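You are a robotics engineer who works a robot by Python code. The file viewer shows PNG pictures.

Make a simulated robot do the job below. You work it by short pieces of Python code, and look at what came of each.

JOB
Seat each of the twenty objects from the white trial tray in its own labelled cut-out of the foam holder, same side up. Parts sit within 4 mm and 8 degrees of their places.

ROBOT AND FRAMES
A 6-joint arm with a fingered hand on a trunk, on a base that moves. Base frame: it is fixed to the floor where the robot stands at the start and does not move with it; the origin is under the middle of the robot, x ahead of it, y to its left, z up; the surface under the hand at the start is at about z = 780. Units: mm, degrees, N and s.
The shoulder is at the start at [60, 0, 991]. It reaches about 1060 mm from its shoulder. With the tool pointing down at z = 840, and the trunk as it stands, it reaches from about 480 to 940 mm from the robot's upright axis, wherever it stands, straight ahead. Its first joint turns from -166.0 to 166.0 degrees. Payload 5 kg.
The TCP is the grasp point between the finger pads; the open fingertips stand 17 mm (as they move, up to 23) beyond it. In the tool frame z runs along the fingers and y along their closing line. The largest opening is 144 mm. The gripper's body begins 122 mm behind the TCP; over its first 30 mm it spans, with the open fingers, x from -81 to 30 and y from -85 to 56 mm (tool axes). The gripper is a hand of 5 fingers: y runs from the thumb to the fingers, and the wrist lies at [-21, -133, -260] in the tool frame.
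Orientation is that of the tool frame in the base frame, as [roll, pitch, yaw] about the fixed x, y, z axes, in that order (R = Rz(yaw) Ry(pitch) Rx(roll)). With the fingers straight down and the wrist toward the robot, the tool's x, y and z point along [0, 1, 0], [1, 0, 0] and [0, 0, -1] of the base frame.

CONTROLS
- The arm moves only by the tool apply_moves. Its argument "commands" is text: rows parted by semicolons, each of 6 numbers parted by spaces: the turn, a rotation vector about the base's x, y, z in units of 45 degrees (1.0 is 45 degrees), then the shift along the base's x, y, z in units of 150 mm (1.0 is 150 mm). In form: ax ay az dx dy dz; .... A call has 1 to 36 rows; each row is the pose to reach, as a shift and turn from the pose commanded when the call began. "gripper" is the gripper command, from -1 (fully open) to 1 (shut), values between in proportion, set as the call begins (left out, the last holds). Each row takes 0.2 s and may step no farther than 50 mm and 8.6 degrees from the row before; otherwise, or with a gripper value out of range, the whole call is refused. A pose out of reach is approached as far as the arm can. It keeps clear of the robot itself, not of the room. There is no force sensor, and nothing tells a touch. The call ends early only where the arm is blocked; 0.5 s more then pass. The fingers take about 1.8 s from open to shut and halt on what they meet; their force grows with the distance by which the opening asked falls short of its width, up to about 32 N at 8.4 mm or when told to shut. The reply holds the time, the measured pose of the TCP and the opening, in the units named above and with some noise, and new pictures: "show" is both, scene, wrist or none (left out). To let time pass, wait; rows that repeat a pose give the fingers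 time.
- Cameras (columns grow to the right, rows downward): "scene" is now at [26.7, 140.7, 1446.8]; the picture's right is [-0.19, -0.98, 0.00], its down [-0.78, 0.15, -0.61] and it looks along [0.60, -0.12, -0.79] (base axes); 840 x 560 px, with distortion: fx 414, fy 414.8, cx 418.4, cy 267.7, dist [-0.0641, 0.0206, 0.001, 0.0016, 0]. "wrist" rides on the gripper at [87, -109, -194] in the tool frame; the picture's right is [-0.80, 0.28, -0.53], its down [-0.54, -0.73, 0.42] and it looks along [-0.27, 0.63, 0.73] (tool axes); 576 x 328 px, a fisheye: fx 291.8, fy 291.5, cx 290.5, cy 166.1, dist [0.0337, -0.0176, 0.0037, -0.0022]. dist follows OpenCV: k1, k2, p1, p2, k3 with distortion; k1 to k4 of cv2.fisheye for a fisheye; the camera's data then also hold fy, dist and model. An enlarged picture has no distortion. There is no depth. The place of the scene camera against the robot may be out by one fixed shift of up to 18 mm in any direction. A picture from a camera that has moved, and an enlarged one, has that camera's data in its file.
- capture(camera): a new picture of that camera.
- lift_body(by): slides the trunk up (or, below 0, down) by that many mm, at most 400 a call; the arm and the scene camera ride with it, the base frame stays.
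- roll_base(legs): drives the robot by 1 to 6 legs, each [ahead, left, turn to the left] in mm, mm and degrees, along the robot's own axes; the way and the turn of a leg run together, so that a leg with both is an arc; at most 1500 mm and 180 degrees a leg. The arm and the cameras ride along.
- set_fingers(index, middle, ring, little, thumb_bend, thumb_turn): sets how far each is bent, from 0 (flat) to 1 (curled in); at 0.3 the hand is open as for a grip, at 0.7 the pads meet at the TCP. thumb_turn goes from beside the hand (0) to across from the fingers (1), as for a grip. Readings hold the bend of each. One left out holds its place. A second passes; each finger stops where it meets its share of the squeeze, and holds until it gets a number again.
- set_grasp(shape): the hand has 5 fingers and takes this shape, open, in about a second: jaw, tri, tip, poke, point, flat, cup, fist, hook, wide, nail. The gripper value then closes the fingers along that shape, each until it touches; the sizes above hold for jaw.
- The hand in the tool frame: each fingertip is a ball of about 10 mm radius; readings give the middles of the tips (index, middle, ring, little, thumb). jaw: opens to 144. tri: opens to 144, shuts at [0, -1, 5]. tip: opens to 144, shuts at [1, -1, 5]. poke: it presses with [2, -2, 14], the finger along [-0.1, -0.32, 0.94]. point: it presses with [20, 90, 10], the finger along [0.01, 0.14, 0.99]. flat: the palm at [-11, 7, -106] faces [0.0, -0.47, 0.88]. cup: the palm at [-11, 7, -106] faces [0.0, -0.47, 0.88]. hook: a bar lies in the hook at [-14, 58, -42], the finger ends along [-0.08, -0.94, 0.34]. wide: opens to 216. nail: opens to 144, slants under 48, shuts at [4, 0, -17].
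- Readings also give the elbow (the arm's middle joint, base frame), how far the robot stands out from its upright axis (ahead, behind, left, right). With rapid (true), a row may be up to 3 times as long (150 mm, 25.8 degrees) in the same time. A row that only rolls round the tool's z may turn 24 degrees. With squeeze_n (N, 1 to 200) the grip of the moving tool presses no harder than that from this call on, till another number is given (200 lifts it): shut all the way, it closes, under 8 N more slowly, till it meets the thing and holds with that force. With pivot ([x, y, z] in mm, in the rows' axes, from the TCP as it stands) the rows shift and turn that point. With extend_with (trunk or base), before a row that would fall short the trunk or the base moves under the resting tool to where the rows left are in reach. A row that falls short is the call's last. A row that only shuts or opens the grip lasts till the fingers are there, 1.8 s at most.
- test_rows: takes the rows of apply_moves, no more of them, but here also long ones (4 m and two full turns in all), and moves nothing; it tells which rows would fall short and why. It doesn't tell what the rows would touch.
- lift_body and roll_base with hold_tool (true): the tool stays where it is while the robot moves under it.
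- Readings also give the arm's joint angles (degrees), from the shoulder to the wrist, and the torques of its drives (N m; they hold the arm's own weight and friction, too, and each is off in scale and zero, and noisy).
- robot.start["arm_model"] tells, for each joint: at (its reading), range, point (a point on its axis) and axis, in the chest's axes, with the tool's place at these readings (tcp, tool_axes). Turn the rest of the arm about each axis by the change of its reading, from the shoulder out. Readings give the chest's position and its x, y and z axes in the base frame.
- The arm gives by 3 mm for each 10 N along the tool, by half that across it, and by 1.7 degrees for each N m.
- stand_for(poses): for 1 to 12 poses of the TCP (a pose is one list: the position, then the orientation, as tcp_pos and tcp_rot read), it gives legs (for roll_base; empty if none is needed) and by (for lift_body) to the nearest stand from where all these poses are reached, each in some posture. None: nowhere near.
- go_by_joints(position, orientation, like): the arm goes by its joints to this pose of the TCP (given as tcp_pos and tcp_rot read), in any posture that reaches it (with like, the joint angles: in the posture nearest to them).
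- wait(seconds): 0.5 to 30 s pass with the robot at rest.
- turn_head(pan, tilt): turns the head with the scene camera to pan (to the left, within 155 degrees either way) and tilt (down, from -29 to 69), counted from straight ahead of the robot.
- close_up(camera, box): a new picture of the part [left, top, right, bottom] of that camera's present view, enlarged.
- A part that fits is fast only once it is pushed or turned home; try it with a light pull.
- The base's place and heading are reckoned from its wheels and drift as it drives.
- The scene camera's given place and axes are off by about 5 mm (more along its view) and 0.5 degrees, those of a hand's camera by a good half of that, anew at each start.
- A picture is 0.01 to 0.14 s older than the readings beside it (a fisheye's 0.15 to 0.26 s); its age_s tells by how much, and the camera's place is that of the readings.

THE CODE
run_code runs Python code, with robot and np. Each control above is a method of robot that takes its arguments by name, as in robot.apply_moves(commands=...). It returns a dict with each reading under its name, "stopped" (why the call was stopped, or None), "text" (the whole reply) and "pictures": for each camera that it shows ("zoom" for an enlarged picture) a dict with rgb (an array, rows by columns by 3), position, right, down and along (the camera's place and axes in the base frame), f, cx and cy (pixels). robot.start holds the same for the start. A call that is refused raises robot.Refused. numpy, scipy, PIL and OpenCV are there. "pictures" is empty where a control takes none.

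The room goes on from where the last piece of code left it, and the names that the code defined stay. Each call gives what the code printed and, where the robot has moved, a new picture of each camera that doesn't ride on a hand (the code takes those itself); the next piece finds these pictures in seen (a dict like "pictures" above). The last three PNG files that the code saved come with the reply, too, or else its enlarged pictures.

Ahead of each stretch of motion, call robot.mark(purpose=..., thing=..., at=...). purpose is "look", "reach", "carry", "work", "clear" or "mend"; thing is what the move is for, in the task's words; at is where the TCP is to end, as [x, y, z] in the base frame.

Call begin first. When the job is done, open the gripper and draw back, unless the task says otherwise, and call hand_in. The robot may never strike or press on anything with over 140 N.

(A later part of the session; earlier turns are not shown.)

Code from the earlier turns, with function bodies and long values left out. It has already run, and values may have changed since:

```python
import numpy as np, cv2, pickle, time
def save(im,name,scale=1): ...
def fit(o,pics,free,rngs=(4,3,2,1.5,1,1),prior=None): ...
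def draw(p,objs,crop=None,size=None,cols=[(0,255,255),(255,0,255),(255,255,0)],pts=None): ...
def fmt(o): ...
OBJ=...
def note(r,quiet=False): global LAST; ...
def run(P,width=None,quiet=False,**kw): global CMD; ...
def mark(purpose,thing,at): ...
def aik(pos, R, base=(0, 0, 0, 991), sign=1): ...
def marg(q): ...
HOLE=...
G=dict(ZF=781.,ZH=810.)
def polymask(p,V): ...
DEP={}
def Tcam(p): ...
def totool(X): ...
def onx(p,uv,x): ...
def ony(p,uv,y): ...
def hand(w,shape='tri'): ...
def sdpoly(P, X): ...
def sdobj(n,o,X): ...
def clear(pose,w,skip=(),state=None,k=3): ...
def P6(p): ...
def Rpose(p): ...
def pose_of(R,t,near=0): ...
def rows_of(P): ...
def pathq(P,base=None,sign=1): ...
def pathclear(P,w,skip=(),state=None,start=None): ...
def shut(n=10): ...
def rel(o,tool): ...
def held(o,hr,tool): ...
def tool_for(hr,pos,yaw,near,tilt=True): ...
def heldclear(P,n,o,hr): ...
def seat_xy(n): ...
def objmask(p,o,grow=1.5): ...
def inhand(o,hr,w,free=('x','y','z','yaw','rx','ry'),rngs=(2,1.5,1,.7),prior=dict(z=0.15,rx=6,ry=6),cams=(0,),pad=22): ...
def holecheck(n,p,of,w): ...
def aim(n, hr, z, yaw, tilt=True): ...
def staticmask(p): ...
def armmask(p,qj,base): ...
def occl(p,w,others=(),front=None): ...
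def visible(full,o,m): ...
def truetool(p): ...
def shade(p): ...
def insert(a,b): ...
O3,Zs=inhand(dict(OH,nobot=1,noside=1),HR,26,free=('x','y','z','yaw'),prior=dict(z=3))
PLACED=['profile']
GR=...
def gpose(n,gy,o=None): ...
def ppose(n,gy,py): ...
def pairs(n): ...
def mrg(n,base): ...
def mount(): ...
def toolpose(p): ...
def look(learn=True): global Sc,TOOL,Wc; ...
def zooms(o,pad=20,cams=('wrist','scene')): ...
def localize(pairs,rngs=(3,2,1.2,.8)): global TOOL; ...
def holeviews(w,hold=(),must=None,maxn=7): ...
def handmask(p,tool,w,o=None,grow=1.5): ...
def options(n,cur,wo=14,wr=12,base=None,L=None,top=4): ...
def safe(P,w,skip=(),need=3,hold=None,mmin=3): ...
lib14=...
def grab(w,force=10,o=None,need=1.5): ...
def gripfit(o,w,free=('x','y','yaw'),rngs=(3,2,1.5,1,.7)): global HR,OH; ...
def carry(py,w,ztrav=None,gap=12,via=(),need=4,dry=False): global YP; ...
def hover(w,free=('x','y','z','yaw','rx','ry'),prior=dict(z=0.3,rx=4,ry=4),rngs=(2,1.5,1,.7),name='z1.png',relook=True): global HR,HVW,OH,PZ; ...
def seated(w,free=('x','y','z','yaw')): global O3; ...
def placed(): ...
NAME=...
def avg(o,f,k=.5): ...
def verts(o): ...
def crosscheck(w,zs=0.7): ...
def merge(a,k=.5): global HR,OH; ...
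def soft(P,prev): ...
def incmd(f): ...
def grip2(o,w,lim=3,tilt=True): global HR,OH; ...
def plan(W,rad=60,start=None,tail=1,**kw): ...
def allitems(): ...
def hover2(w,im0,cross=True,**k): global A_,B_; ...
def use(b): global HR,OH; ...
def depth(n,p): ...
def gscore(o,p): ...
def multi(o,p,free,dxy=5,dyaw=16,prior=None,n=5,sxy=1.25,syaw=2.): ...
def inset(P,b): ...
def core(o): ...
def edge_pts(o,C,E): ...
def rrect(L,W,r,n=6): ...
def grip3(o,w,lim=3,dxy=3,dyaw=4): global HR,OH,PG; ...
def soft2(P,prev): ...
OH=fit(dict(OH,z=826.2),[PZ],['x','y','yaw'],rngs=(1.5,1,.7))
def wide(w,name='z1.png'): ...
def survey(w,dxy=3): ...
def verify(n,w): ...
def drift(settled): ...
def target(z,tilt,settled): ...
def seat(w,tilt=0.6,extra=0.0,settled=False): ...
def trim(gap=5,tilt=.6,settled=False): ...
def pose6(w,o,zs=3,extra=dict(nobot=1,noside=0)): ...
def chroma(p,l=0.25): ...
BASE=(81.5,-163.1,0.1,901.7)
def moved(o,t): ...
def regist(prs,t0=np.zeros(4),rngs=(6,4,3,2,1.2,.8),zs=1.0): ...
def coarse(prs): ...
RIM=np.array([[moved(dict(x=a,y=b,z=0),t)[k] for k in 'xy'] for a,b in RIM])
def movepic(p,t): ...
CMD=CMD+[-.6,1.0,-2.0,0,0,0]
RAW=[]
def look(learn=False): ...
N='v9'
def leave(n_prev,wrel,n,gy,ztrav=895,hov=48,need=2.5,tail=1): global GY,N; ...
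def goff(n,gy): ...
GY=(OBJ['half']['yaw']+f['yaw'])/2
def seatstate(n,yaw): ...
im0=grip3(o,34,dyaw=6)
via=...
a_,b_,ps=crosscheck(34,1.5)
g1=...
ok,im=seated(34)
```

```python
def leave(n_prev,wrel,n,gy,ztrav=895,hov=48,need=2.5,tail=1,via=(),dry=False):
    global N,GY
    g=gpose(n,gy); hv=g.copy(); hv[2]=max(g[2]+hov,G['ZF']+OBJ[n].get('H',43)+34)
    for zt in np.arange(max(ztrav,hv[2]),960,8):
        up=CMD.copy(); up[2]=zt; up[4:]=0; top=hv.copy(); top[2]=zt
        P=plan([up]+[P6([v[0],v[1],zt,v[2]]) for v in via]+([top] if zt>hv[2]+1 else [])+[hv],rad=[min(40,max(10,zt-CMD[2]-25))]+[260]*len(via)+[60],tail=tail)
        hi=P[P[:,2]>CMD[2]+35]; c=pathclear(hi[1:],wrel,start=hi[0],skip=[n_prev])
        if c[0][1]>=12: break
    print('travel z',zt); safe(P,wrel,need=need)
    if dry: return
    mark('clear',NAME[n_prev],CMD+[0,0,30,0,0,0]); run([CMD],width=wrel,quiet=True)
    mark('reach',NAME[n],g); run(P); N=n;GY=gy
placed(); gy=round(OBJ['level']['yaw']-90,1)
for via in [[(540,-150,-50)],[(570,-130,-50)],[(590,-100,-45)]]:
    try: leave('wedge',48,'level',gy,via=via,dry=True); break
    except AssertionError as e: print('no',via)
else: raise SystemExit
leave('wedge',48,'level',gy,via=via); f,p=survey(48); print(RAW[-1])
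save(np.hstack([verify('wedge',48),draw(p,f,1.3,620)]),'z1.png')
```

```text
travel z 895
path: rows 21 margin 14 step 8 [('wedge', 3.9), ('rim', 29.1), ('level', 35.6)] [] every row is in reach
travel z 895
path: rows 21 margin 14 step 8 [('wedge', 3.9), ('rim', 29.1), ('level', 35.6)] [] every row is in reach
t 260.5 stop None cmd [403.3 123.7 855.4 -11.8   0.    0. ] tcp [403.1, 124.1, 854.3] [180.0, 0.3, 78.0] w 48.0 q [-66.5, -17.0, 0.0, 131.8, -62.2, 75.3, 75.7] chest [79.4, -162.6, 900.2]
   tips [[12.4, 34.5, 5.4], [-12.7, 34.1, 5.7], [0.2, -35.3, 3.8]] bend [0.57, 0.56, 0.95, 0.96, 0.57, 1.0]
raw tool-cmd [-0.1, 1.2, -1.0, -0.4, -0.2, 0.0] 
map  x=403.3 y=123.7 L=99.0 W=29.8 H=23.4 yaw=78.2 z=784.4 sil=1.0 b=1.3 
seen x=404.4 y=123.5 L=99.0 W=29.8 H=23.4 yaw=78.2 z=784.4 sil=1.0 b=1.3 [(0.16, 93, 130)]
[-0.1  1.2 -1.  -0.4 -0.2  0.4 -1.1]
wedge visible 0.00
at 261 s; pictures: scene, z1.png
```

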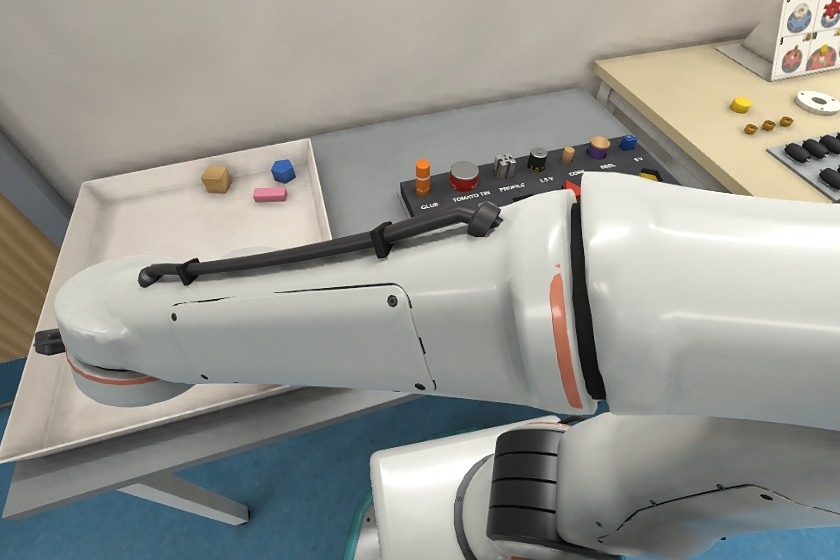

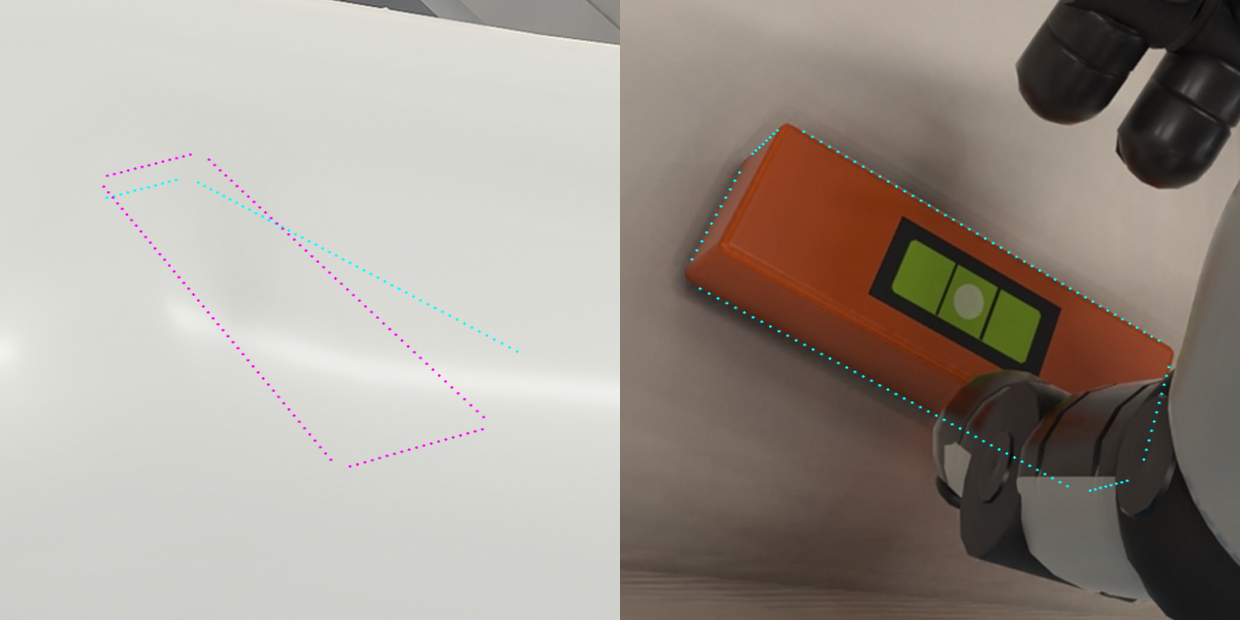

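```python
g=fit(dict(f,L=99.7),[p],['x','y','yaw','z'],rngs=(1.5,1,.7),prior=dict(z=5)); print(fmt(g))
OBJ[N]['L']=f['L']=99.7
o=avg(OBJ[N],incmd(f),.7); grab(44,11,o)
im0=grip3(o,27,dyaw=4)
for via in [[(540,-120,-45)],[(570,-110,-45)],[(590,-90,-45)]]:
    try: carry(-83,27,ztrav=858,need=8,via=via,dry=True); break
    except AssertionError as e: print('no',via)
else: raise SystemExit
carry(-83,27,ztrav=858,need=8,via=via)
hover2(27,im0,prior=dict(z=.1,rx=2,ry=2),rngs=(3,2,1.5,1,.7)); print(RAW[-2:])
```

```text
x=405.3 y=122.7 L=99.7 W=29.8 H=23.4 yaw=78.3 z=782.1 sil=1.0 b=1.3 [(0.03, 92, 130)]
path: rows 4 margin 11 step 4 [('rim', 8.6), ('wall', 469.2)] [] every row is in reach
own clearance [('level', 6.6), ('rim', 8.6), ('wall', 469.2)]
t 263.1 stop None cmd [404.1 123.2 807.4 -11.8   0.    0. ] tcp [404.5, 121.7, 807.1] [-179.9, 0.0, 77.9] w 26.0 q [-66.2, -14.0, 0.0, 136.3, -62.6, 67.9, 83.9] chest [79.4, -162.6, 900.2]
   tips [[13.4, 21.0, 4.3], [-12.3, 20.9, 6.2], [-0.4, -24.8, 3.7]] bend [0.64, 0.64, 0.98, 1.0, 0.62, 1.0]
raw tool-cmd [-0.3, -1.1, -1.0, -0.3, 0.1, 0.0] 
in grip x=402.2 y=124.2 L=99.7 W=29.8 H=23.4 yaw=77.3 z=784.4 sil=1.0 b=1.3 [(0.13, 72, 130)] tool frame [ 0.9 -2.  22.6] yaw in tool 89.3
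path: rows 27 margin 11 step 8 [('rim', 15.9), ('wedge', 29.9), ('soap', 37.9)] [('wedge', 21.3), ('rim', 23.0), ('soap', 31.0)] every row is in reach
path: rows 27 margin 11 step 8 [('rim', 15.9), ('wedge', 29.9), ('soap', 37.9)] [('wedge', 21.3), ('rim', 23.0), ('soap', 31.0)] every row is in reach
t 269.8 stop None cmd [ 526.4 -629.9  848.1  -82.6    0.     0. ] tcp [526.2, -630.3, 848.3] [-180.0, 0.1, 7.4] w 24.5 q [43.9, 9.1, 0.0, 105.6, -47.8, 47.0, 48.8] chest [79.9, -164.8, 901.6]
   tips [[13.4, 21.0, 4.3], [-12.3, 20.9, 6.2], [0.9, -25.0, 3.9]] bend [0.64, 0.64, 1.0, 1.0, 0.62, 1.0]
raw tool-cmd [-0.4, 0.0, -0.8, -0.1, -0.1, -0.1] 
['level', 'pentagon']
located tool-cmd [0.03, -0.33, -1.49, -0.11, -0.04, -0.1] [(0.04, 38), (0.03, 65)]
pred x=527.1 y=-628.1 L=99.7 W=29.8 H=23.4 yaw=6.7 z=824.0 sil=1.0 b=1.3 rx=-0.1 ry=-0.1 
fit  x=528.2 y=-627.9 L=99.7 W=29.8 H=23.4 yaw=5.6 z=824.0 sil=1.0 b=1.3 rx=-0.1 ry=-0.7 [(0.06, 74, 130)]
off seat [ 1.2 -0.1] yaw -1.2 gap 10.5
scene sees 0.00
[array([-0.3, -1.1, -1. , -0.3,  0.4, -1.5, -0.3]), array([-0.4,  0. , -0.8, -0.1, -0.2, -0.4,  0.2])]
at 270 s; pictures: scene, z1.png
```

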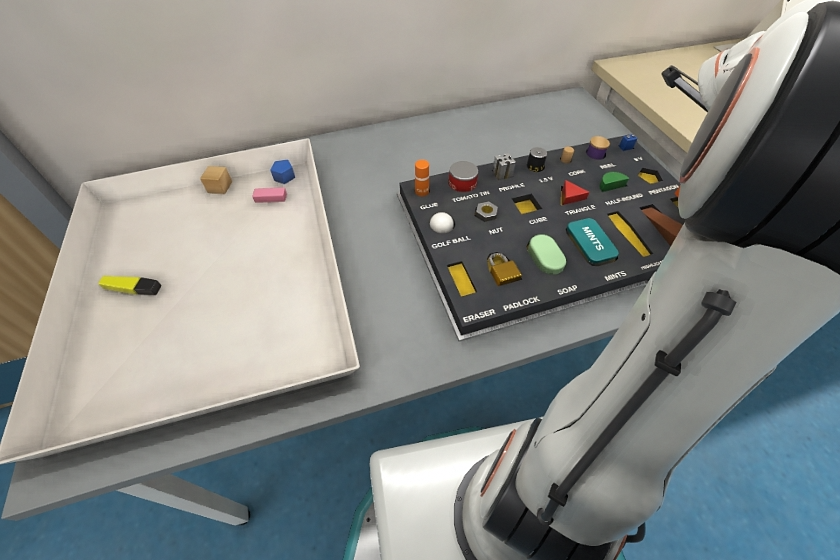

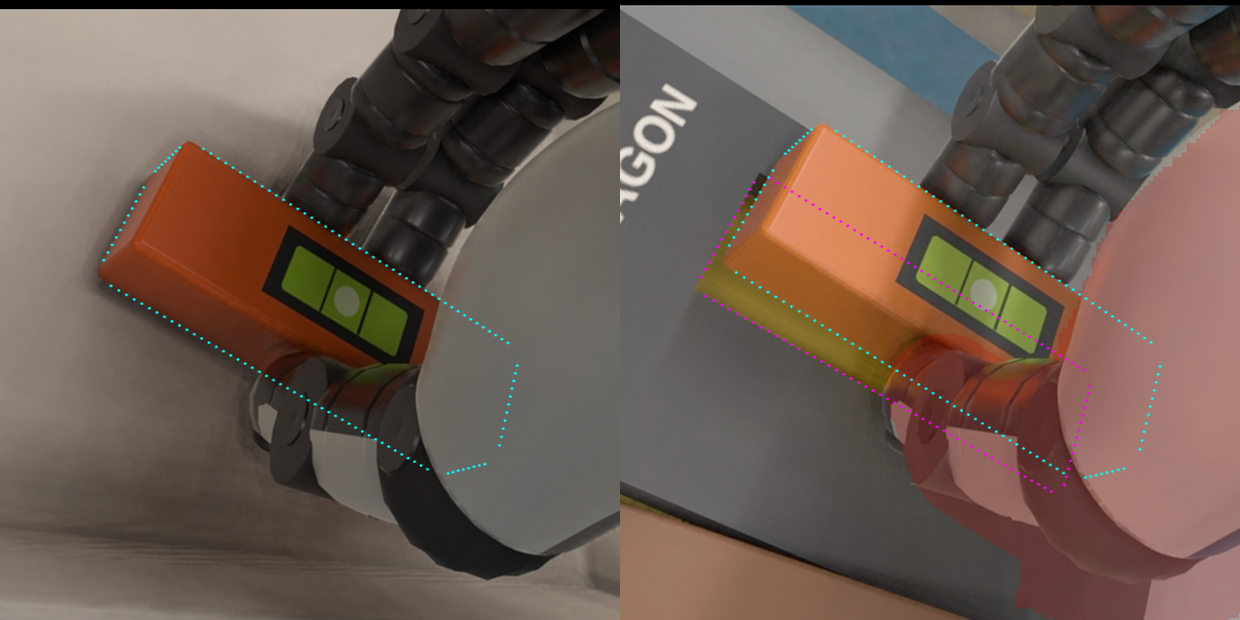

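```python
g=fit(dict(OH,z=823.2,rx=0,ry=-.3),[PZ],['x','y','yaw'],rngs=(1.5,1,.7)); print(fmt(g),np.array([g['x'],g['y']])-seat_xy(N))
g2=fit(g,[PZ],['x','y','z','yaw','rx','ry'],rngs=(1,.7),prior=dict(z=5,rx=.7,ry=1)); print(fmt(g2))
use(g)
seat(27); ok,im=seated(27); print(ok,RAW[-1])
z=zooms(dict(O3,z=G['ZH']-5,H=20),15,('wrist',))[0]; save(draw(shade(z),[O3,HOLE[N]],1.1,1000),'z1.png')
```

```text
x=528.0 y=-628.4 L=99.7 W=29.8 H=23.4 yaw=5.4 z=823.2 sil=1.0 b=1.3 rx=0.0 ry=-0.3 [(0.07, 73, 130)] [ 1.  -0.6]
x=528.1 y=-628.0 L=99.7 W=29.8 H=23.4 yaw=5.4 z=823.9 sil=1.0 b=1.3 rx=0.0 ry=-0.4 [(0.07, 74, 130)]
shift [-0.9 -0.4 -6.5  1.3 -0.   0.1] to fall 6.1 [('wedge', 16.6), ('half', 106.2), ('v9', 185.2)]
t 270.9 stop None cmd [ 525.4 -630.4  831.7  -81.2   -0.     0.1] tcp [525.2, -630.6, 831.2] [-180.0, 0.1, 8.3] w 24.5 q [44.1, 9.7, 0.0, 107.2, -48.0, 44.2, 50.1] chest [79.8, -164.7, 901.6]
   tips [[13.5, 22.1, 5.2], [-12.3, 20.9, 6.2], [0.9, -25.0, 3.9]] bend [0.64, 0.64, 1.0, 1.0, 0.62, 1.0]
raw tool-cmd [-0.9, -0.2, 0.1, -0.3, -0.0, -0.0] 
located tool-cmd [0.66, 0.4, 2.2, -0.24, -0.05, -0.03] [(0.01, 65)]
pred x=527.6 y=-628.1 L=99.7 W=29.8 H=23.4 yaw=6.6 z=810.5 sil=1.0 b=1.3 rx=-0.0 ry=-0.1 nobot=1.0 noside=1.0 
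fit  x=527.6 y=-628.2 L=99.7 W=29.8 H=23.4 yaw=6.4 z=810.5 sil=1.0 b=1.3 rx=-0.0 ry=-0.1 nobot=1.0 noside=1.0 [(0.03, 34, 57)]
below foam top 3.0 of 12.0 off seat [ 0.6 -0.4]
True [-0.9 -0.2  0.1 -0.3 -0.2 -0.2 -0.5]
at 271 s; pictures: scene, z1.png
```

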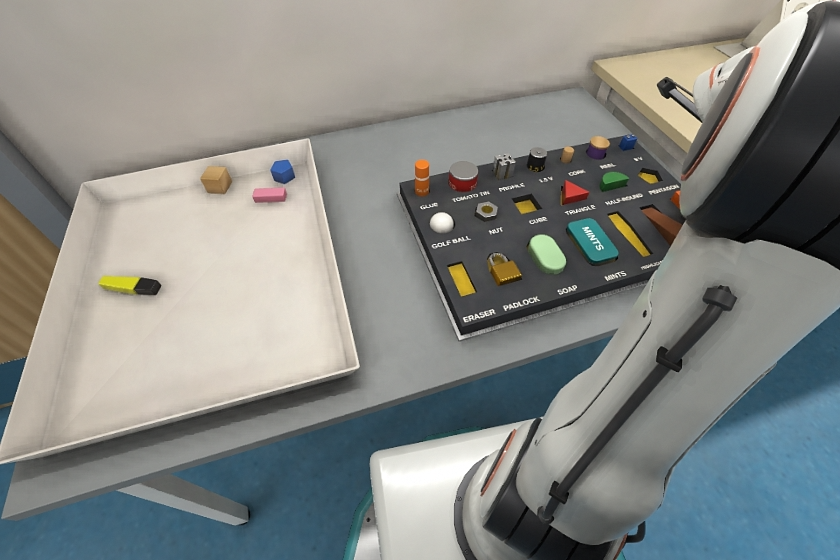

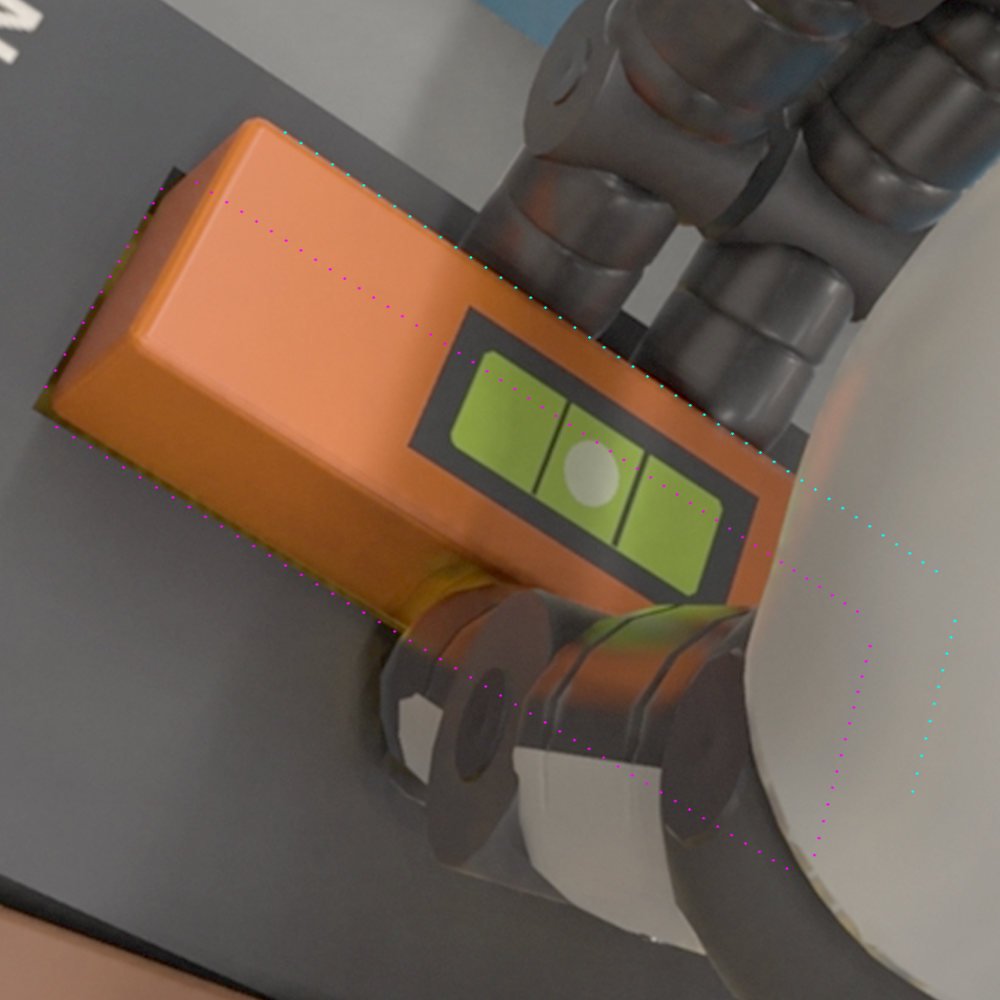

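```python
placed()
def qpath(P):
    Q=np.array([aik(p[:3],Rpose(p),BASE) for p in P]); return min(marg(q) for q in Q),np.abs(np.diff(Q,axis=0)).max()
for gy,py,via in[(72.5,-173.2,[]),(72.5,-173.2,[(600,-60,-50)]),(72.5,-173.2,[(620,-40,-45)]),(-17.5,96.8,[(620,-60,40)])]:
    g=gpose('hl',gy);pp=ppose('hl',gy,py); zt=880
    P=plan([[*g[:2],zt,gy]]+[[v[0],v[1],zt,v[2]] for v in via]+[[*pp[:2],zt,py],[*pp[:2],pp[2]+12,py]],rad=[45]+[260]*len(via)+[40],start=g,tail=2)
    print(gy,py,via,len(P),qpath(P),pathclear(P,104 if gy>0 else 26,['hl'],start=g))
```

```text
72.5 -173.2 [] 41 (np.float64(23.750804285312483), np.float64(13.773466326341264)) [('rim', 17.8), ('wedge', 30.9), ('ball', 34.5)]
72.5 -173.2 [(600, -60, -50)] 41 (np.float64(23.873101162813697), np.float64(13.046922638734344)) [('rim', 17.8), ('glue', 30.7), ('wedge', 30.9)]
72.5 -173.2 [(620, -40, -45)] 41 (np.float64(23.986236782446042), np.float64(12.838608454375617)) [('rim', 17.8), ('glue', 19.3), ('wedge', 30.9)]
-17.5 96.8 [(620, -60, 40)] 30 (np.float64(-7.411883432349782), np.float64(349.4163460895429)) [('mints', 14.0), ('wedge', 24.8), ('ball', 32.5)]
at 271 s; pictures: none, as the robot has not moved
```

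```python
import inspect
import dis,io
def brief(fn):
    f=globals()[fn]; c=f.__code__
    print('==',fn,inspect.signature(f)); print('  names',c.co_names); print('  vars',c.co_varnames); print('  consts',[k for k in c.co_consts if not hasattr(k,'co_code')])
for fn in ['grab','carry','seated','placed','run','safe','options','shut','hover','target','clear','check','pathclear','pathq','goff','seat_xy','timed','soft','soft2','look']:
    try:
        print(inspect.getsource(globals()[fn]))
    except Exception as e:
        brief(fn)
for n in ['hl','pentagon','eraser','cube']:
    try: print(n,OBJ[n],'\n   ',HOLE[n],DEP[n],GR[n],NAME[n])
    except Exception as e: print(n,e)
print(list(OBJ.keys())); print(PLACED)
```

```text
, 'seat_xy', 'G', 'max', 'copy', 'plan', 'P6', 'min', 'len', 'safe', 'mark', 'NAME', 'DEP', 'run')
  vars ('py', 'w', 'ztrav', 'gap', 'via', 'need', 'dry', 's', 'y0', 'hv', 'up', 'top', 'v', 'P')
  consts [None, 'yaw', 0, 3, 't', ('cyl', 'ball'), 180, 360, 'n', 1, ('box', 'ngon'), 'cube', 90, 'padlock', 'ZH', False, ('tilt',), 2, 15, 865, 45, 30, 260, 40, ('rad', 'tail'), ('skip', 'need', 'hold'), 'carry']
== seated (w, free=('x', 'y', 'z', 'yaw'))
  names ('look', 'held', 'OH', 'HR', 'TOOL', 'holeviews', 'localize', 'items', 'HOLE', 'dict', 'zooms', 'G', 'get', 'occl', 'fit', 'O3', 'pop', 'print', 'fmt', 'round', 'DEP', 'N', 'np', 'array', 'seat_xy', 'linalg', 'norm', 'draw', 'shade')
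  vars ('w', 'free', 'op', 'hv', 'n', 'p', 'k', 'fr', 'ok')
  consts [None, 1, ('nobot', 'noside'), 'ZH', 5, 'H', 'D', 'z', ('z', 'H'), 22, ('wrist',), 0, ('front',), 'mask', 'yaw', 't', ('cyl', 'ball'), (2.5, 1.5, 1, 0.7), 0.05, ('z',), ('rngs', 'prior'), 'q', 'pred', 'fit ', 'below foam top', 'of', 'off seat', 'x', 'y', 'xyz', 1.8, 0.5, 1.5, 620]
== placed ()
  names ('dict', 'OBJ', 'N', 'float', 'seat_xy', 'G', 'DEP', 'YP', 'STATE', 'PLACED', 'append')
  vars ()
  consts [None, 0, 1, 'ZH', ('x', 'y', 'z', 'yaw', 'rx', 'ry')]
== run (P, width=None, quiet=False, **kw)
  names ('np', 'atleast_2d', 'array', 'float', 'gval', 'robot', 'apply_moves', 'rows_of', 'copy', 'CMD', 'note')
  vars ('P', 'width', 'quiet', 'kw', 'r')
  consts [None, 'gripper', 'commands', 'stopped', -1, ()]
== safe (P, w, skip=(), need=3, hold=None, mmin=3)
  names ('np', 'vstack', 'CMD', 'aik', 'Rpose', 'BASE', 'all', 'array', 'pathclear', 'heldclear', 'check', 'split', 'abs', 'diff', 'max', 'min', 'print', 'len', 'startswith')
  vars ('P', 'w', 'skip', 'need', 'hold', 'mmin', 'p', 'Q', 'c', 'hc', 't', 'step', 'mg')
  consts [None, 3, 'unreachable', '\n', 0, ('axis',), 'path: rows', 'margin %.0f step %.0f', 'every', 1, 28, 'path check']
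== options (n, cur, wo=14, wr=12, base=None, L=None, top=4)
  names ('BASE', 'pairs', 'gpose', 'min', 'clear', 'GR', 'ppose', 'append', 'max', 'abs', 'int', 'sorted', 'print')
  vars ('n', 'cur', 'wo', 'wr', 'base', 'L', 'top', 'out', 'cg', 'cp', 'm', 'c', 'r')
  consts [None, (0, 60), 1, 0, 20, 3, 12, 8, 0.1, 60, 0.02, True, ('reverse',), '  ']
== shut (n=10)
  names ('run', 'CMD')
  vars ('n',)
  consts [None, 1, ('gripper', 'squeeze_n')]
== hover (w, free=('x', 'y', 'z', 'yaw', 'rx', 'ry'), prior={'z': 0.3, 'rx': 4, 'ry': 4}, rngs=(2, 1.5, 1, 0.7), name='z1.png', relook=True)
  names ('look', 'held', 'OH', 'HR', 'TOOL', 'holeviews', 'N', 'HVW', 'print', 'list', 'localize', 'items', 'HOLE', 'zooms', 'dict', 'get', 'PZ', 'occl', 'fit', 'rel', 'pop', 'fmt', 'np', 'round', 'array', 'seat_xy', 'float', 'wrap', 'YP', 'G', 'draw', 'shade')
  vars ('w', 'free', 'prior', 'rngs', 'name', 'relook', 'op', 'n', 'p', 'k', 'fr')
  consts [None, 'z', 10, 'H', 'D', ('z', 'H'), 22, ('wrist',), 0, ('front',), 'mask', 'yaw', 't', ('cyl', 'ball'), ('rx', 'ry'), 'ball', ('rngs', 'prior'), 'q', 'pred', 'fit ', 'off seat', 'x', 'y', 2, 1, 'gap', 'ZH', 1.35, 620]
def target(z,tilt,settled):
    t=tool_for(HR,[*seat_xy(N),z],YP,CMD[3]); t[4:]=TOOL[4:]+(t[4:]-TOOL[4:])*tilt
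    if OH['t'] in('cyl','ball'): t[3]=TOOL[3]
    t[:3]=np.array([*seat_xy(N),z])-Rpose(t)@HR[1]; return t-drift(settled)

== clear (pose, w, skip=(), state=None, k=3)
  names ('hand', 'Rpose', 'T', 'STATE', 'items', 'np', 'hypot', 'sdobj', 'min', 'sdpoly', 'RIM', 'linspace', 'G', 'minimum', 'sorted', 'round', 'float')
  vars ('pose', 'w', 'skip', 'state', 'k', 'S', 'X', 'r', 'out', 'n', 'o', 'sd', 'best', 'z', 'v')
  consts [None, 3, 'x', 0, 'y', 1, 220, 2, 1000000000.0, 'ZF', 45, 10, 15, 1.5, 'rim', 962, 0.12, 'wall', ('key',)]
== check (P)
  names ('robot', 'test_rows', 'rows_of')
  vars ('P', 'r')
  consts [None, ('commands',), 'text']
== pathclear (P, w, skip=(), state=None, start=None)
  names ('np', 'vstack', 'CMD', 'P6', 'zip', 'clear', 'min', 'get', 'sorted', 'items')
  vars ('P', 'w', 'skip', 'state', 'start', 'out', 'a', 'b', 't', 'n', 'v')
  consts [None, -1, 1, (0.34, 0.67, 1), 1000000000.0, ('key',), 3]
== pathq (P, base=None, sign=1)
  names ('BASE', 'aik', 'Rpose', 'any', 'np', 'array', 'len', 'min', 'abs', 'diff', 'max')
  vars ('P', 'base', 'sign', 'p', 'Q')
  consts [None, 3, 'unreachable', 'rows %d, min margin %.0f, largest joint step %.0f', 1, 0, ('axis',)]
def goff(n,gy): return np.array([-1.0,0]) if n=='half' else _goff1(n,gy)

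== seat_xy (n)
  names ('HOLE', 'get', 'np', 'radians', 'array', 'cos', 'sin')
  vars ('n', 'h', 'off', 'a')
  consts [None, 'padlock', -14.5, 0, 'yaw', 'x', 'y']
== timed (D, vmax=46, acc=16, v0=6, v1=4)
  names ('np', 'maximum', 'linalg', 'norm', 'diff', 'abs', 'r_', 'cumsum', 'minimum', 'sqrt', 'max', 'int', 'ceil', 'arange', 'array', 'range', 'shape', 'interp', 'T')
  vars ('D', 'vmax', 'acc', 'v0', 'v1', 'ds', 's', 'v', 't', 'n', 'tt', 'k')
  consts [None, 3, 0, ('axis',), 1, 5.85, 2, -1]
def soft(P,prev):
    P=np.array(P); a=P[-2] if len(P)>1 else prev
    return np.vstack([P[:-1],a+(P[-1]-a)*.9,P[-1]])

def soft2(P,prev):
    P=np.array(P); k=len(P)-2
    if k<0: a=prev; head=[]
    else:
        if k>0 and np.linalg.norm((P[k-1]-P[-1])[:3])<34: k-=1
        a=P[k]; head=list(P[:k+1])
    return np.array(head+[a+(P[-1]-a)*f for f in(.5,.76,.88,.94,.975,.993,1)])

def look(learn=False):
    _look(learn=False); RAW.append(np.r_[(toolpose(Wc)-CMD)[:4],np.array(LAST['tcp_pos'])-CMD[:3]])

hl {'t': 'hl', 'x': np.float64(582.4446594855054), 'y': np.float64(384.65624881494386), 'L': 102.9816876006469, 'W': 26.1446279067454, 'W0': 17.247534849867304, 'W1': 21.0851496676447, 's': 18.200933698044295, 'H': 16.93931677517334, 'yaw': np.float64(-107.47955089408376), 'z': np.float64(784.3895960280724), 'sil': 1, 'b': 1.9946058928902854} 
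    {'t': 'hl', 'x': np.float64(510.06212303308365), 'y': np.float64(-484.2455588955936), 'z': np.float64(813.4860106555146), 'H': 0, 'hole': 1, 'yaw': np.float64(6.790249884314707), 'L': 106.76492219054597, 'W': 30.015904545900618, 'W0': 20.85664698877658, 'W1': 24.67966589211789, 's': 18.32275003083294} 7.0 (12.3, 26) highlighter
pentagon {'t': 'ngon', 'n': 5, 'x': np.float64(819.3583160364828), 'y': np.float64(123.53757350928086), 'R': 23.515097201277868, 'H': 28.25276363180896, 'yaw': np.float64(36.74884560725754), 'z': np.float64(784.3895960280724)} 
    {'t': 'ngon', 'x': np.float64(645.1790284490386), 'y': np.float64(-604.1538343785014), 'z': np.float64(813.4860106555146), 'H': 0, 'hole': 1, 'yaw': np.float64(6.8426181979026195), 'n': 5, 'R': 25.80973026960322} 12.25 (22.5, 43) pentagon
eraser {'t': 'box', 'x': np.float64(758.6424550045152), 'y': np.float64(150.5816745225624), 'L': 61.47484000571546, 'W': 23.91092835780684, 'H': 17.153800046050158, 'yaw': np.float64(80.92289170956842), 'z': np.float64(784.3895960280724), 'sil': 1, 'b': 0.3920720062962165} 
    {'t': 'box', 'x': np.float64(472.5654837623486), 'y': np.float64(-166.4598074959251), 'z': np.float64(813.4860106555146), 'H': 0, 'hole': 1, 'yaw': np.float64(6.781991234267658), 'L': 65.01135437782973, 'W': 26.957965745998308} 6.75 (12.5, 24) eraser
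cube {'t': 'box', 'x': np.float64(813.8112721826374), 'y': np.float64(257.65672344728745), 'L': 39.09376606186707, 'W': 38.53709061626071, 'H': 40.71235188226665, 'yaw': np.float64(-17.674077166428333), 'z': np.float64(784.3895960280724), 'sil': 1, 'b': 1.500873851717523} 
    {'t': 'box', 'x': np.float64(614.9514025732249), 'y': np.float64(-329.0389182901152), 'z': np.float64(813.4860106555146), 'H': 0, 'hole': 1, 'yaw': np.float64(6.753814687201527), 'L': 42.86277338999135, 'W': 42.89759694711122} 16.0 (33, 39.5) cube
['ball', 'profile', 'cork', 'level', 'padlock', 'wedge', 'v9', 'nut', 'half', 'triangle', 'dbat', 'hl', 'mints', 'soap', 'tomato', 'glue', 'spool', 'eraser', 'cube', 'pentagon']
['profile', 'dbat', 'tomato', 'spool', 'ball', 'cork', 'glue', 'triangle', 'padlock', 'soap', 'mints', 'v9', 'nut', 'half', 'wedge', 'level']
at 271 s; pictures: none, as the robot has not moved
```

```python
s=robot.capture(camera='scene')
from PIL import Image
Image.fromarray(s['pictures']['scene']['rgb']).resize((1680,1120),Image.LANCZOS).save('z1.png')
print(s['text'][:1500])
```

```text
== grab (w, force=10, o=None, need=1.5)
  names ('gpose', 'N', 'GY', 'np', 'hypot', 'CMD', 'plan', 'safe', 'print', 'clear', 'OBJ', 'run', 'shut')
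  vars ('w', 'force', 'o', 'need', 'g', 'P')
  consts [None, 2, 0.3, 8, 3, ('rad',), ('need', 'skip'), 'own clearance', ('state', 'k'), True, ('width', 'quiet')]
== carry (py, w, ztrav=None, gap=12, via=(), need=4, dry=False)
  names ('OH', 'get', 'CMD', 'YP', 'N', 'HOLE', 'np', 'round', 'tool_for', 'HR', 'seat_xy', 'G', 'max', 'copy', 'plan', 'P6', 'min', 'len', 'safe', 'mark', 'NAME', 'DEP', 'run')
  vars ('py', 'w', 'ztrav', 'gap', 'via', 'need', 'dry', 's', 'y0', 'hv', 'up', 'top', 'v', 'P')
  consts [None, 'yaw', 0, 3, 't', ('cyl', 'ball'), 180, 360, 'n', 1, ('box', 'ngon'), 'cube', 90, 'padlock', 'ZH', False, ('tilt',), 2, 15, 865, 45, 30, 260, 40, ('rad', 'tail'), ('skip', 'need', 'hold'), 'carry']
== gval (w)
  names ('float', 'np', 'clip')
  vars ('w',)
  consts [None, 1, 2, 144, -1]
== hand (w, shape='tri')
  names ('np', 'array')
  vars ('w', 'shape', 'a', 'd', 'cap_', 'x', 'ex', 'zp', 'T', 'D', 'Pp', 'M', 'I')
  consts [None, 2, 10, 66, 12.5, 0, -46, 0.1, -12.5, 8, -38, 0.08, 5.7, 14, 0.09, 0.3, -10, 21, 1.15, 40, -97, 10.5, 12, 4, 13, 5, (-44, 37, -41), (-45, 40, -100), (-40, 2, -55), (-35, -10, -79), 3, (-67, 35, -66), (-70, 38, -118), (-52, -11, -80), 11, 0.12, -21, 58, 0.15, -62, 4.4, 15, (0, -50, -115), 30, (-50, 0, -140), (0, 0, -140), 36, (-21, -40, -170), (-21, -133, -260), 45, 55, (87, -109, -194), (87, -125, -215), 25]
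== heldclear (P, n, o, hr)
  names ('np', 'vstack', 'CMD', 'zip', 'held', 'dict', 'verts', 'roll', 'mean', 'STATE', 'items', 'hypot', 'min', 'get', 'sdobj', 'sdpoly', 'RIM', 'clip', 'G', 'sorted', 'round', 'float')
  vars ('P', 'n', 'o', 'hr', 'out', 'a', 'b', 't', 'h', 'X', 'm', 's', 'sd', 'z', 'v')
  consts [None, -1, 1, (0.25, 0.5, 0.75, 1), 'padlock', 92, ('L',), 0, 2, 'x', 'y', 160, 1000000000.0, 'ZF', 45, 'rim', 3, ('key',)]
== occl (p, w, others=(), front=None)
  names ('staticmask', 'handmask', 'TOOL', 'armmask', 'LAST', 'BASE', 'cor', 'np', 'array', 'linalg', 'norm', 'objmask')
  vars ('p', 'w', 'others', 'front', 'm', 'q', 'o', 'c')
  consts [None, 1.5, 0, 'cam', 'scene', 'joint angles', 'x', 'y', 'z', 'position', 'along', 0.35, 1.0]
== zooms (o, pad=20, cams=('wrist', 'scene'))
  names ('np', 'array', 'get', 'max', 'Wc', 'Sc', 'zoom_at', 'copy', 'WSIG', 'append')
  vars ('o', 'pad', 'cams', 'c', 'rad', 'out', 'cam', 'F', 'p', 'k')
  consts [None, 'x', 'y', 'z', 'H', 'D', 0, 2, 'L', 'R', 'wrist', 'scene', ('extra', 'e0'), (0.6, 0.06), 'fsig']
taken
at 271 s; pictures: z1.png
```

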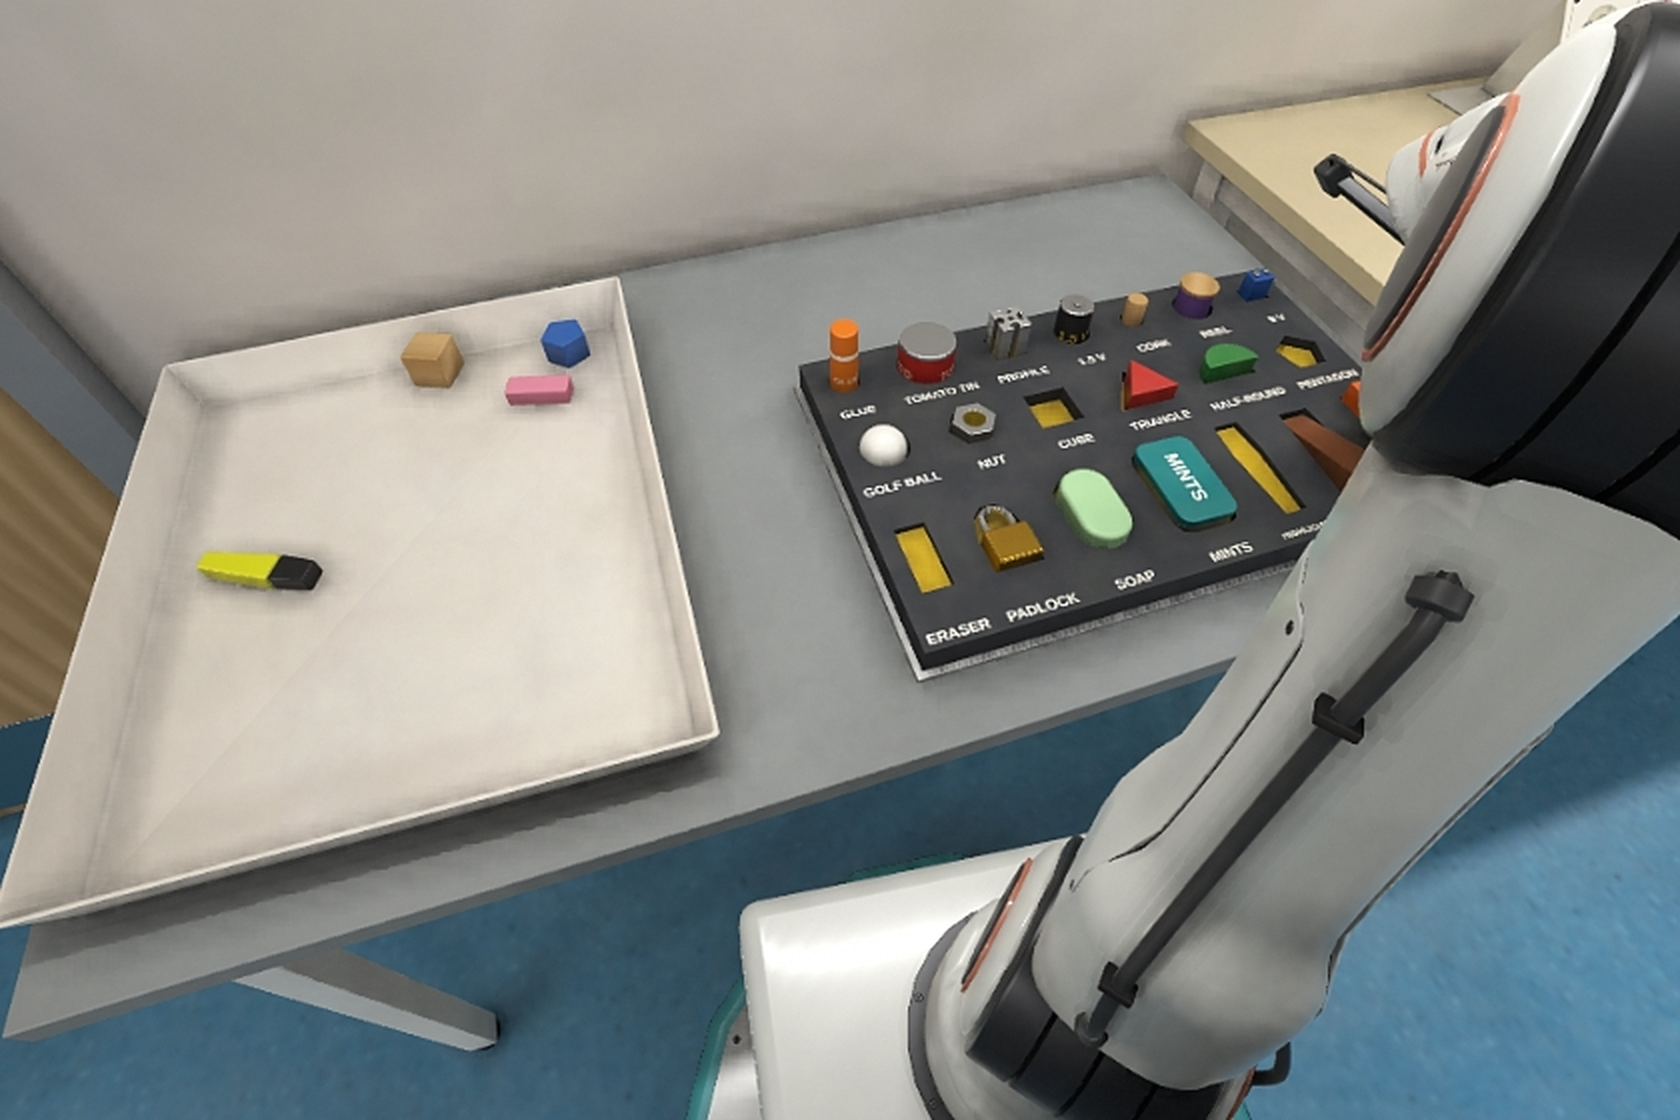

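```python
print(RIM)
for gy in [-71.2,-35.2,0.8,36.8,72.8,108.8]:
    g=gpose('pentagon',gy)
    q=aik(g[:3],Rpose(g),BASE) if True else None
    print(gy,np.round(g,1),[ (w,clear(g,w,['pentagon'])) for w in (44,54)])
options('pentagon',CMD)
```

```text
[[300.2 464.9]
 [346.2   8.1]
 [878.1  56.1]
 [834.  518.5]]
-71.2 [818.7 125.5 812.4 -71.2   0.    0. ] [(44, [('rim', 0.1), ('eraser', 26.0), ('wall', 40.3)]), (54, [('rim', -2.2), ('eraser', 24.0), ('wall', 40.3)])]
-35.2 [818.4 124.2 812.4 -35.2   0.    0. ] [(44, [('rim', -9.4), ('eraser', 12.4), ('wall', 62.6)]), (54, [('rim', -11.5), ('eraser', 8.7), ('wall', 61.1)])]
0.8 [817.3 123.5 812.4   0.8   0.    0. ] [(44, [('rim', -12.5), ('eraser', 9.3), ('wall', 50.5)]), (54, [('rim', -11.5), ('eraser', 4.7), ('wall', 48.5)])]
36.8 [818.5 122.9 812.4  36.8   0.    0. ] [(44, [('rim', -12.3), ('eraser', 21.1), ('wall', 47.4)]), (54, [('rim', -10.8), ('eraser', 19.4), ('wall', 47.4)])]
72.8 [818.7 121.5 812.4  72.8   0.    0. ] [(44, [('rim', 3.5), ('eraser', 33.9), ('wall', 35.7)]), (54, [('rim', 2.4), ('eraser', 34.6), ('wall', 35.7)])]
108.8 [819.7 122.5 812.4 108.8   0.    0. ] [(44, [('rim', 11.4), ('eraser', 14.5), ('wall', 24.1)]), (54, [('rim', 8.0), ('eraser', 13.2), ('wall', 24.1)])]
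Traceback (most recent call last):
  File "code102", line 7, in <module>
    options('pentagon',CMD)
    ~~~~~~~^^^^^^^^^^^^^^^^
ValueError: The truth value of an array with more than one element is ambiguous. Use a.any() or a.all()
at 271 s; pictures: none, as the robot has not moved
```

```python
def rimdetail(g,w,k=4):
    S=hand(w); X=(Rpose(g)@S[:,:3].T).T+g[:3]; r=S[:,3]
    out=[]
    sd=sdpoly(X[:,:2],RIM) if sdpoly.__code__.co_varnames[0]!='P_' else None
    return S,X,r,sd
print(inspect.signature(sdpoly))
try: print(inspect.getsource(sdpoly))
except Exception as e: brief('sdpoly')
f=io.StringIO(); dis.dis(clear,file=f); t=f.getvalue(); i=t.find('sdpoly'); 
import re
print('\n'.join(re.sub(r'\s+',' ',l) for l in t[i-200:].splitlines() if any(k in l for k in('LOAD_CONST','LOAD_FAST','BINARY_OP','LOAD_ATTR','LOAD_GLOBAL','STORE')))[:2500])
leave('level',42,'pentagon',72.8,dry=True)
```

```text
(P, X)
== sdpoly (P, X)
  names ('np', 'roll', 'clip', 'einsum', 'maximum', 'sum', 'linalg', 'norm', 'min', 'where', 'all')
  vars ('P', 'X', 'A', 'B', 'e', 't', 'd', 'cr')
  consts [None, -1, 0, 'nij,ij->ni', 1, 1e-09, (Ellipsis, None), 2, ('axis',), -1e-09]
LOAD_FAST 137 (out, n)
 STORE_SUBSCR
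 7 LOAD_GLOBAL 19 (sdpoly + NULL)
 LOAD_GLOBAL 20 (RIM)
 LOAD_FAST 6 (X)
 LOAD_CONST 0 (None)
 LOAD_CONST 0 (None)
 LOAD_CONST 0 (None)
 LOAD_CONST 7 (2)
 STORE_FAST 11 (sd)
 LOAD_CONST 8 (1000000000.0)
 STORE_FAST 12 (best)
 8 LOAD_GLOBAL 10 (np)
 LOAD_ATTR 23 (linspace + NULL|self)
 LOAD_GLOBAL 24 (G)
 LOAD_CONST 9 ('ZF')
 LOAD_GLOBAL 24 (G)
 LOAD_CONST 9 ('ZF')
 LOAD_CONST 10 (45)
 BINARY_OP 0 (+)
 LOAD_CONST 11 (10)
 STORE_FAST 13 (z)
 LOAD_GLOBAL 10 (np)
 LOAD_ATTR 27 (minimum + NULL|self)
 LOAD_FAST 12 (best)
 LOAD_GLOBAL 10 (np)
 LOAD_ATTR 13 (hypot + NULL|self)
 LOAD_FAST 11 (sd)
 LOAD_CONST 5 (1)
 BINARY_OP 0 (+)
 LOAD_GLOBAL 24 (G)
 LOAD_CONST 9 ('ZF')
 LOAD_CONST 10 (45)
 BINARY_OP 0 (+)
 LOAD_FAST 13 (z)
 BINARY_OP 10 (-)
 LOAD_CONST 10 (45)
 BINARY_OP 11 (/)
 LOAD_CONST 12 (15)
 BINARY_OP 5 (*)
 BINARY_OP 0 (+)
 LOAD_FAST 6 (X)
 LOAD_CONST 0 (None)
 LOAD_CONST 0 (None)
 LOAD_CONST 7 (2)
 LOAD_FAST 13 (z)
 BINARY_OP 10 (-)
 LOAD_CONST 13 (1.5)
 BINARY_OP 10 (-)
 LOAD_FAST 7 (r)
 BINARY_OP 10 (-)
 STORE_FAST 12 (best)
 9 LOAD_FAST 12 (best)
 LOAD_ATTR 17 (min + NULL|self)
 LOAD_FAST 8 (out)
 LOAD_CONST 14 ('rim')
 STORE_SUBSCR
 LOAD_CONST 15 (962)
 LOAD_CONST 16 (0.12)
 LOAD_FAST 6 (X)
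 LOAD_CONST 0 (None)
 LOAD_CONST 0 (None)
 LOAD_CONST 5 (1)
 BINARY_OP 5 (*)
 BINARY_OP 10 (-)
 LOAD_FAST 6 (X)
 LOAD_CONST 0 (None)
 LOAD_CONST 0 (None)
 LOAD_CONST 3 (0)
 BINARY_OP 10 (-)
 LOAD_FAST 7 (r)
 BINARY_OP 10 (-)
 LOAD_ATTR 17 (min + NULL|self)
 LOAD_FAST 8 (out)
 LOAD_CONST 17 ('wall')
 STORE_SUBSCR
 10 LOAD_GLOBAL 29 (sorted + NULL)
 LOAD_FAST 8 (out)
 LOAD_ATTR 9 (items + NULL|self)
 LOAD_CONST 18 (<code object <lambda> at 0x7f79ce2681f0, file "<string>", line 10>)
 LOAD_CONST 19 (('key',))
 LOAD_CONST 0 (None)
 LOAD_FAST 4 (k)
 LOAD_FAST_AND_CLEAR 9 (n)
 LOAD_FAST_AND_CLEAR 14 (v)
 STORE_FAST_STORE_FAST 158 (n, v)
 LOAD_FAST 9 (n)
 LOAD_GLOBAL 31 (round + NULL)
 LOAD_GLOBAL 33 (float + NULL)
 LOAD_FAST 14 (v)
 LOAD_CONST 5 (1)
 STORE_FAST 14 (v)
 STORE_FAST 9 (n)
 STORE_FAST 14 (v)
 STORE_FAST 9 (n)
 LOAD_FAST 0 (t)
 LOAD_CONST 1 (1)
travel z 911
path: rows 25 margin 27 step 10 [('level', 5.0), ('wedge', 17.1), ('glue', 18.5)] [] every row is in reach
at 271 s; pictures: scene
```

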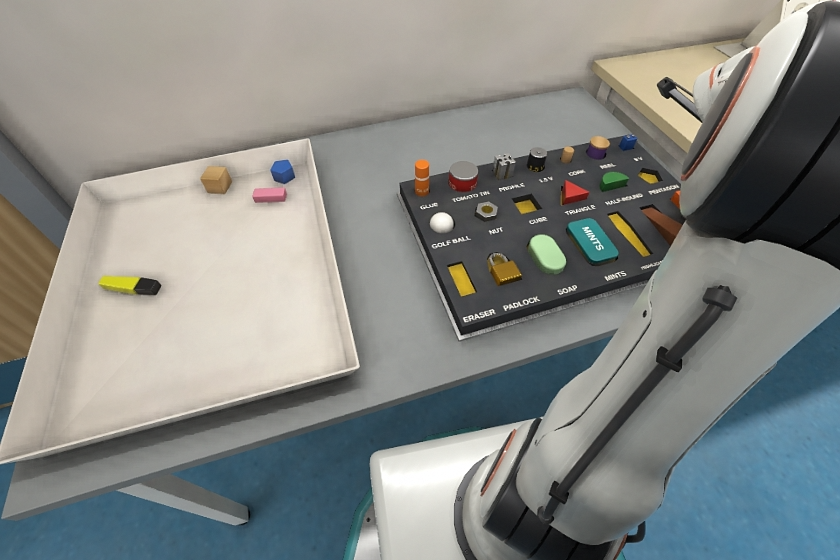

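```python
def rimdetail(g,w,k=5):
    S=hand(w); X=(Rpose(g)@S[:,:3].T).T+g[:3]; r=S[:,3]
    sd=sdpoly(RIM,X[:,:2]); best=np.full(len(X),1e9)
    for z in np.linspace(G['ZF'],G['ZF']+45,10):
        best=np.minimum(best,np.hypot(sd+(G['ZF']+45-z)/45*15,X[:,2]-z)-1.5-r)
    for i in np.argsort(best)[:k]: print(np.round(S[i],1),np.round(X[i],1),'sd %.1f'%sd[i],'clear %.1f'%best[i])
g=gpose('pentagon',72.8); rimdetail(g,54)
print(); g=gpose('cube',72.3); print(g); rimdetail(g,50)
print(LAST['text'])
```

```text
[-12.5  54.5  -8.8  12. ] [846.8 169.9 821.2] sd -20.4 clear 3.3
[-12.5  54.5  -8.8  12. ] [846.8 169.9 821.2] sd -20.4 clear 3.3
[-12.5  58.3 -15.9  12.2] [847.9 173.5 828.2] sd -18.9 clear 3.9
[-12.5  48.7  -4.   11.5] [845.1 164.3 816.4] sd -22.6 clear 4.4
[-12.5  62.  -22.9  12.5] [849.  177.1 835.3] sd -17.4 clear 4.4

[811.  258.6 822.9  72.3   0.    0. ]
[-12.5  52.8  -8.4  12. ] [838.9 305.1 831.3] sd -15.4 clear 1.8
[-12.5  52.8  -8.4  12. ] [838.9 305.1 831.3] sd -15.4 clear 1.8
[-12.5  56.8 -15.5  12.2] [840.1 308.9 838.4] sd -13.8 clear 2.7
[-12.5  46.9  -3.7  11.5] [837.1 299.4 826.6] sd -17.7 clear 3.1
[-12.5  40.9   1.   11. ] [835.3 293.8 821.9] sd -20.0 clear 4.3
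time: 270.9
tcp_pos: [525.2, -630.6, 831.2]
tcp_rot: [-180.0, 0.1, 8.3]
width: 24.5
shape: tri
bend: [0.64, 0.64, 1.0, 1.0, 0.62, 1.0]
fingertips: [[13.5, 22.1, 5.2], [-12.3, 20.9, 6.2], [-34.9, -5.9, -93.2], [-52.5, -8.0, -100.0], [0.9, -25.0, 3.9]]
joint angles: [44.1, 9.7, 0.0, 107.2, -48.0, 44.2, 50.1]
joint torques: [0.35, -23.65, 1.17, -15.56, -1.08, -1.01, 0.03]
elbow: [212.5, -232.2, 1242.8]
joints allow a turn about the tool's z of: [110.0, -20.0]
trunk travel left (down, up): [-310.0, 280.0]
robot x, y, heading: [75.5, -165.0, -0.1]
stands out: [533.0, 319.0, 319.0, 544.0]
chest position: [79.8, -164.7, 901.6]
chest axes: [[1.0, -0.0017, -0.0005], [0.0017, 1.0, 0.0006], [0.0005, -0.0006, 1.0]]
head pan, tilt: [-10.8, 52.4]
at 271 s; pictures: none, as the robot has not moved
```

```python
leave('level',42,'pentagon',73.5)
f,p=survey(42)
im=[draw(p,f,1.6,620),verify('level',42),verify('wedge',42)]
save(np.hstack(im),'z1.png')
Image.fromarray(Wc['rgb']).resize((1152,656),Image.LANCZOS).save('z2.png')
```

```text
travel z 911
path: rows 25 margin 27 step 10 [('level', 5.0), ('wedge', 17.1), ('glue', 18.5)] [] every row is in reach
t 278.5 stop None cmd [818.8 121.5 860.4  73.5   0.    0. ] tcp [818.7, 121.4, 860.0] [-179.9, -0.1, 163.2] w 42.0 q [-13.0, 41.6, 0.0, 56.3, 12.9, 77.9, -92.3] chest [81.6, -163.3, 901.1]
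   tips [[12.4, 31.5, 5.5], [-12.2, 31.3, 5.4], [-0.5, -32.0, 3.6]] bend [0.58, 0.58, 0.95, 0.96, 0.58, 1.0]
raw tool-cmd [-1.6, 0.5, -0.7, -0.4, 0.0, 0.1] 
map  n=5.0 x=819.4 y=123.5 R=23.5 H=28.3 yaw=36.7 z=784.4 
seen n=5.0 x=819.7 y=121.7 R=23.5 H=28.3 yaw=36.0 z=784.4 [(0.19, 90, 136)]
level visible 1.00
wedge visible 1.00
at 279 s; pictures: scene, z1.png, z2.png
```

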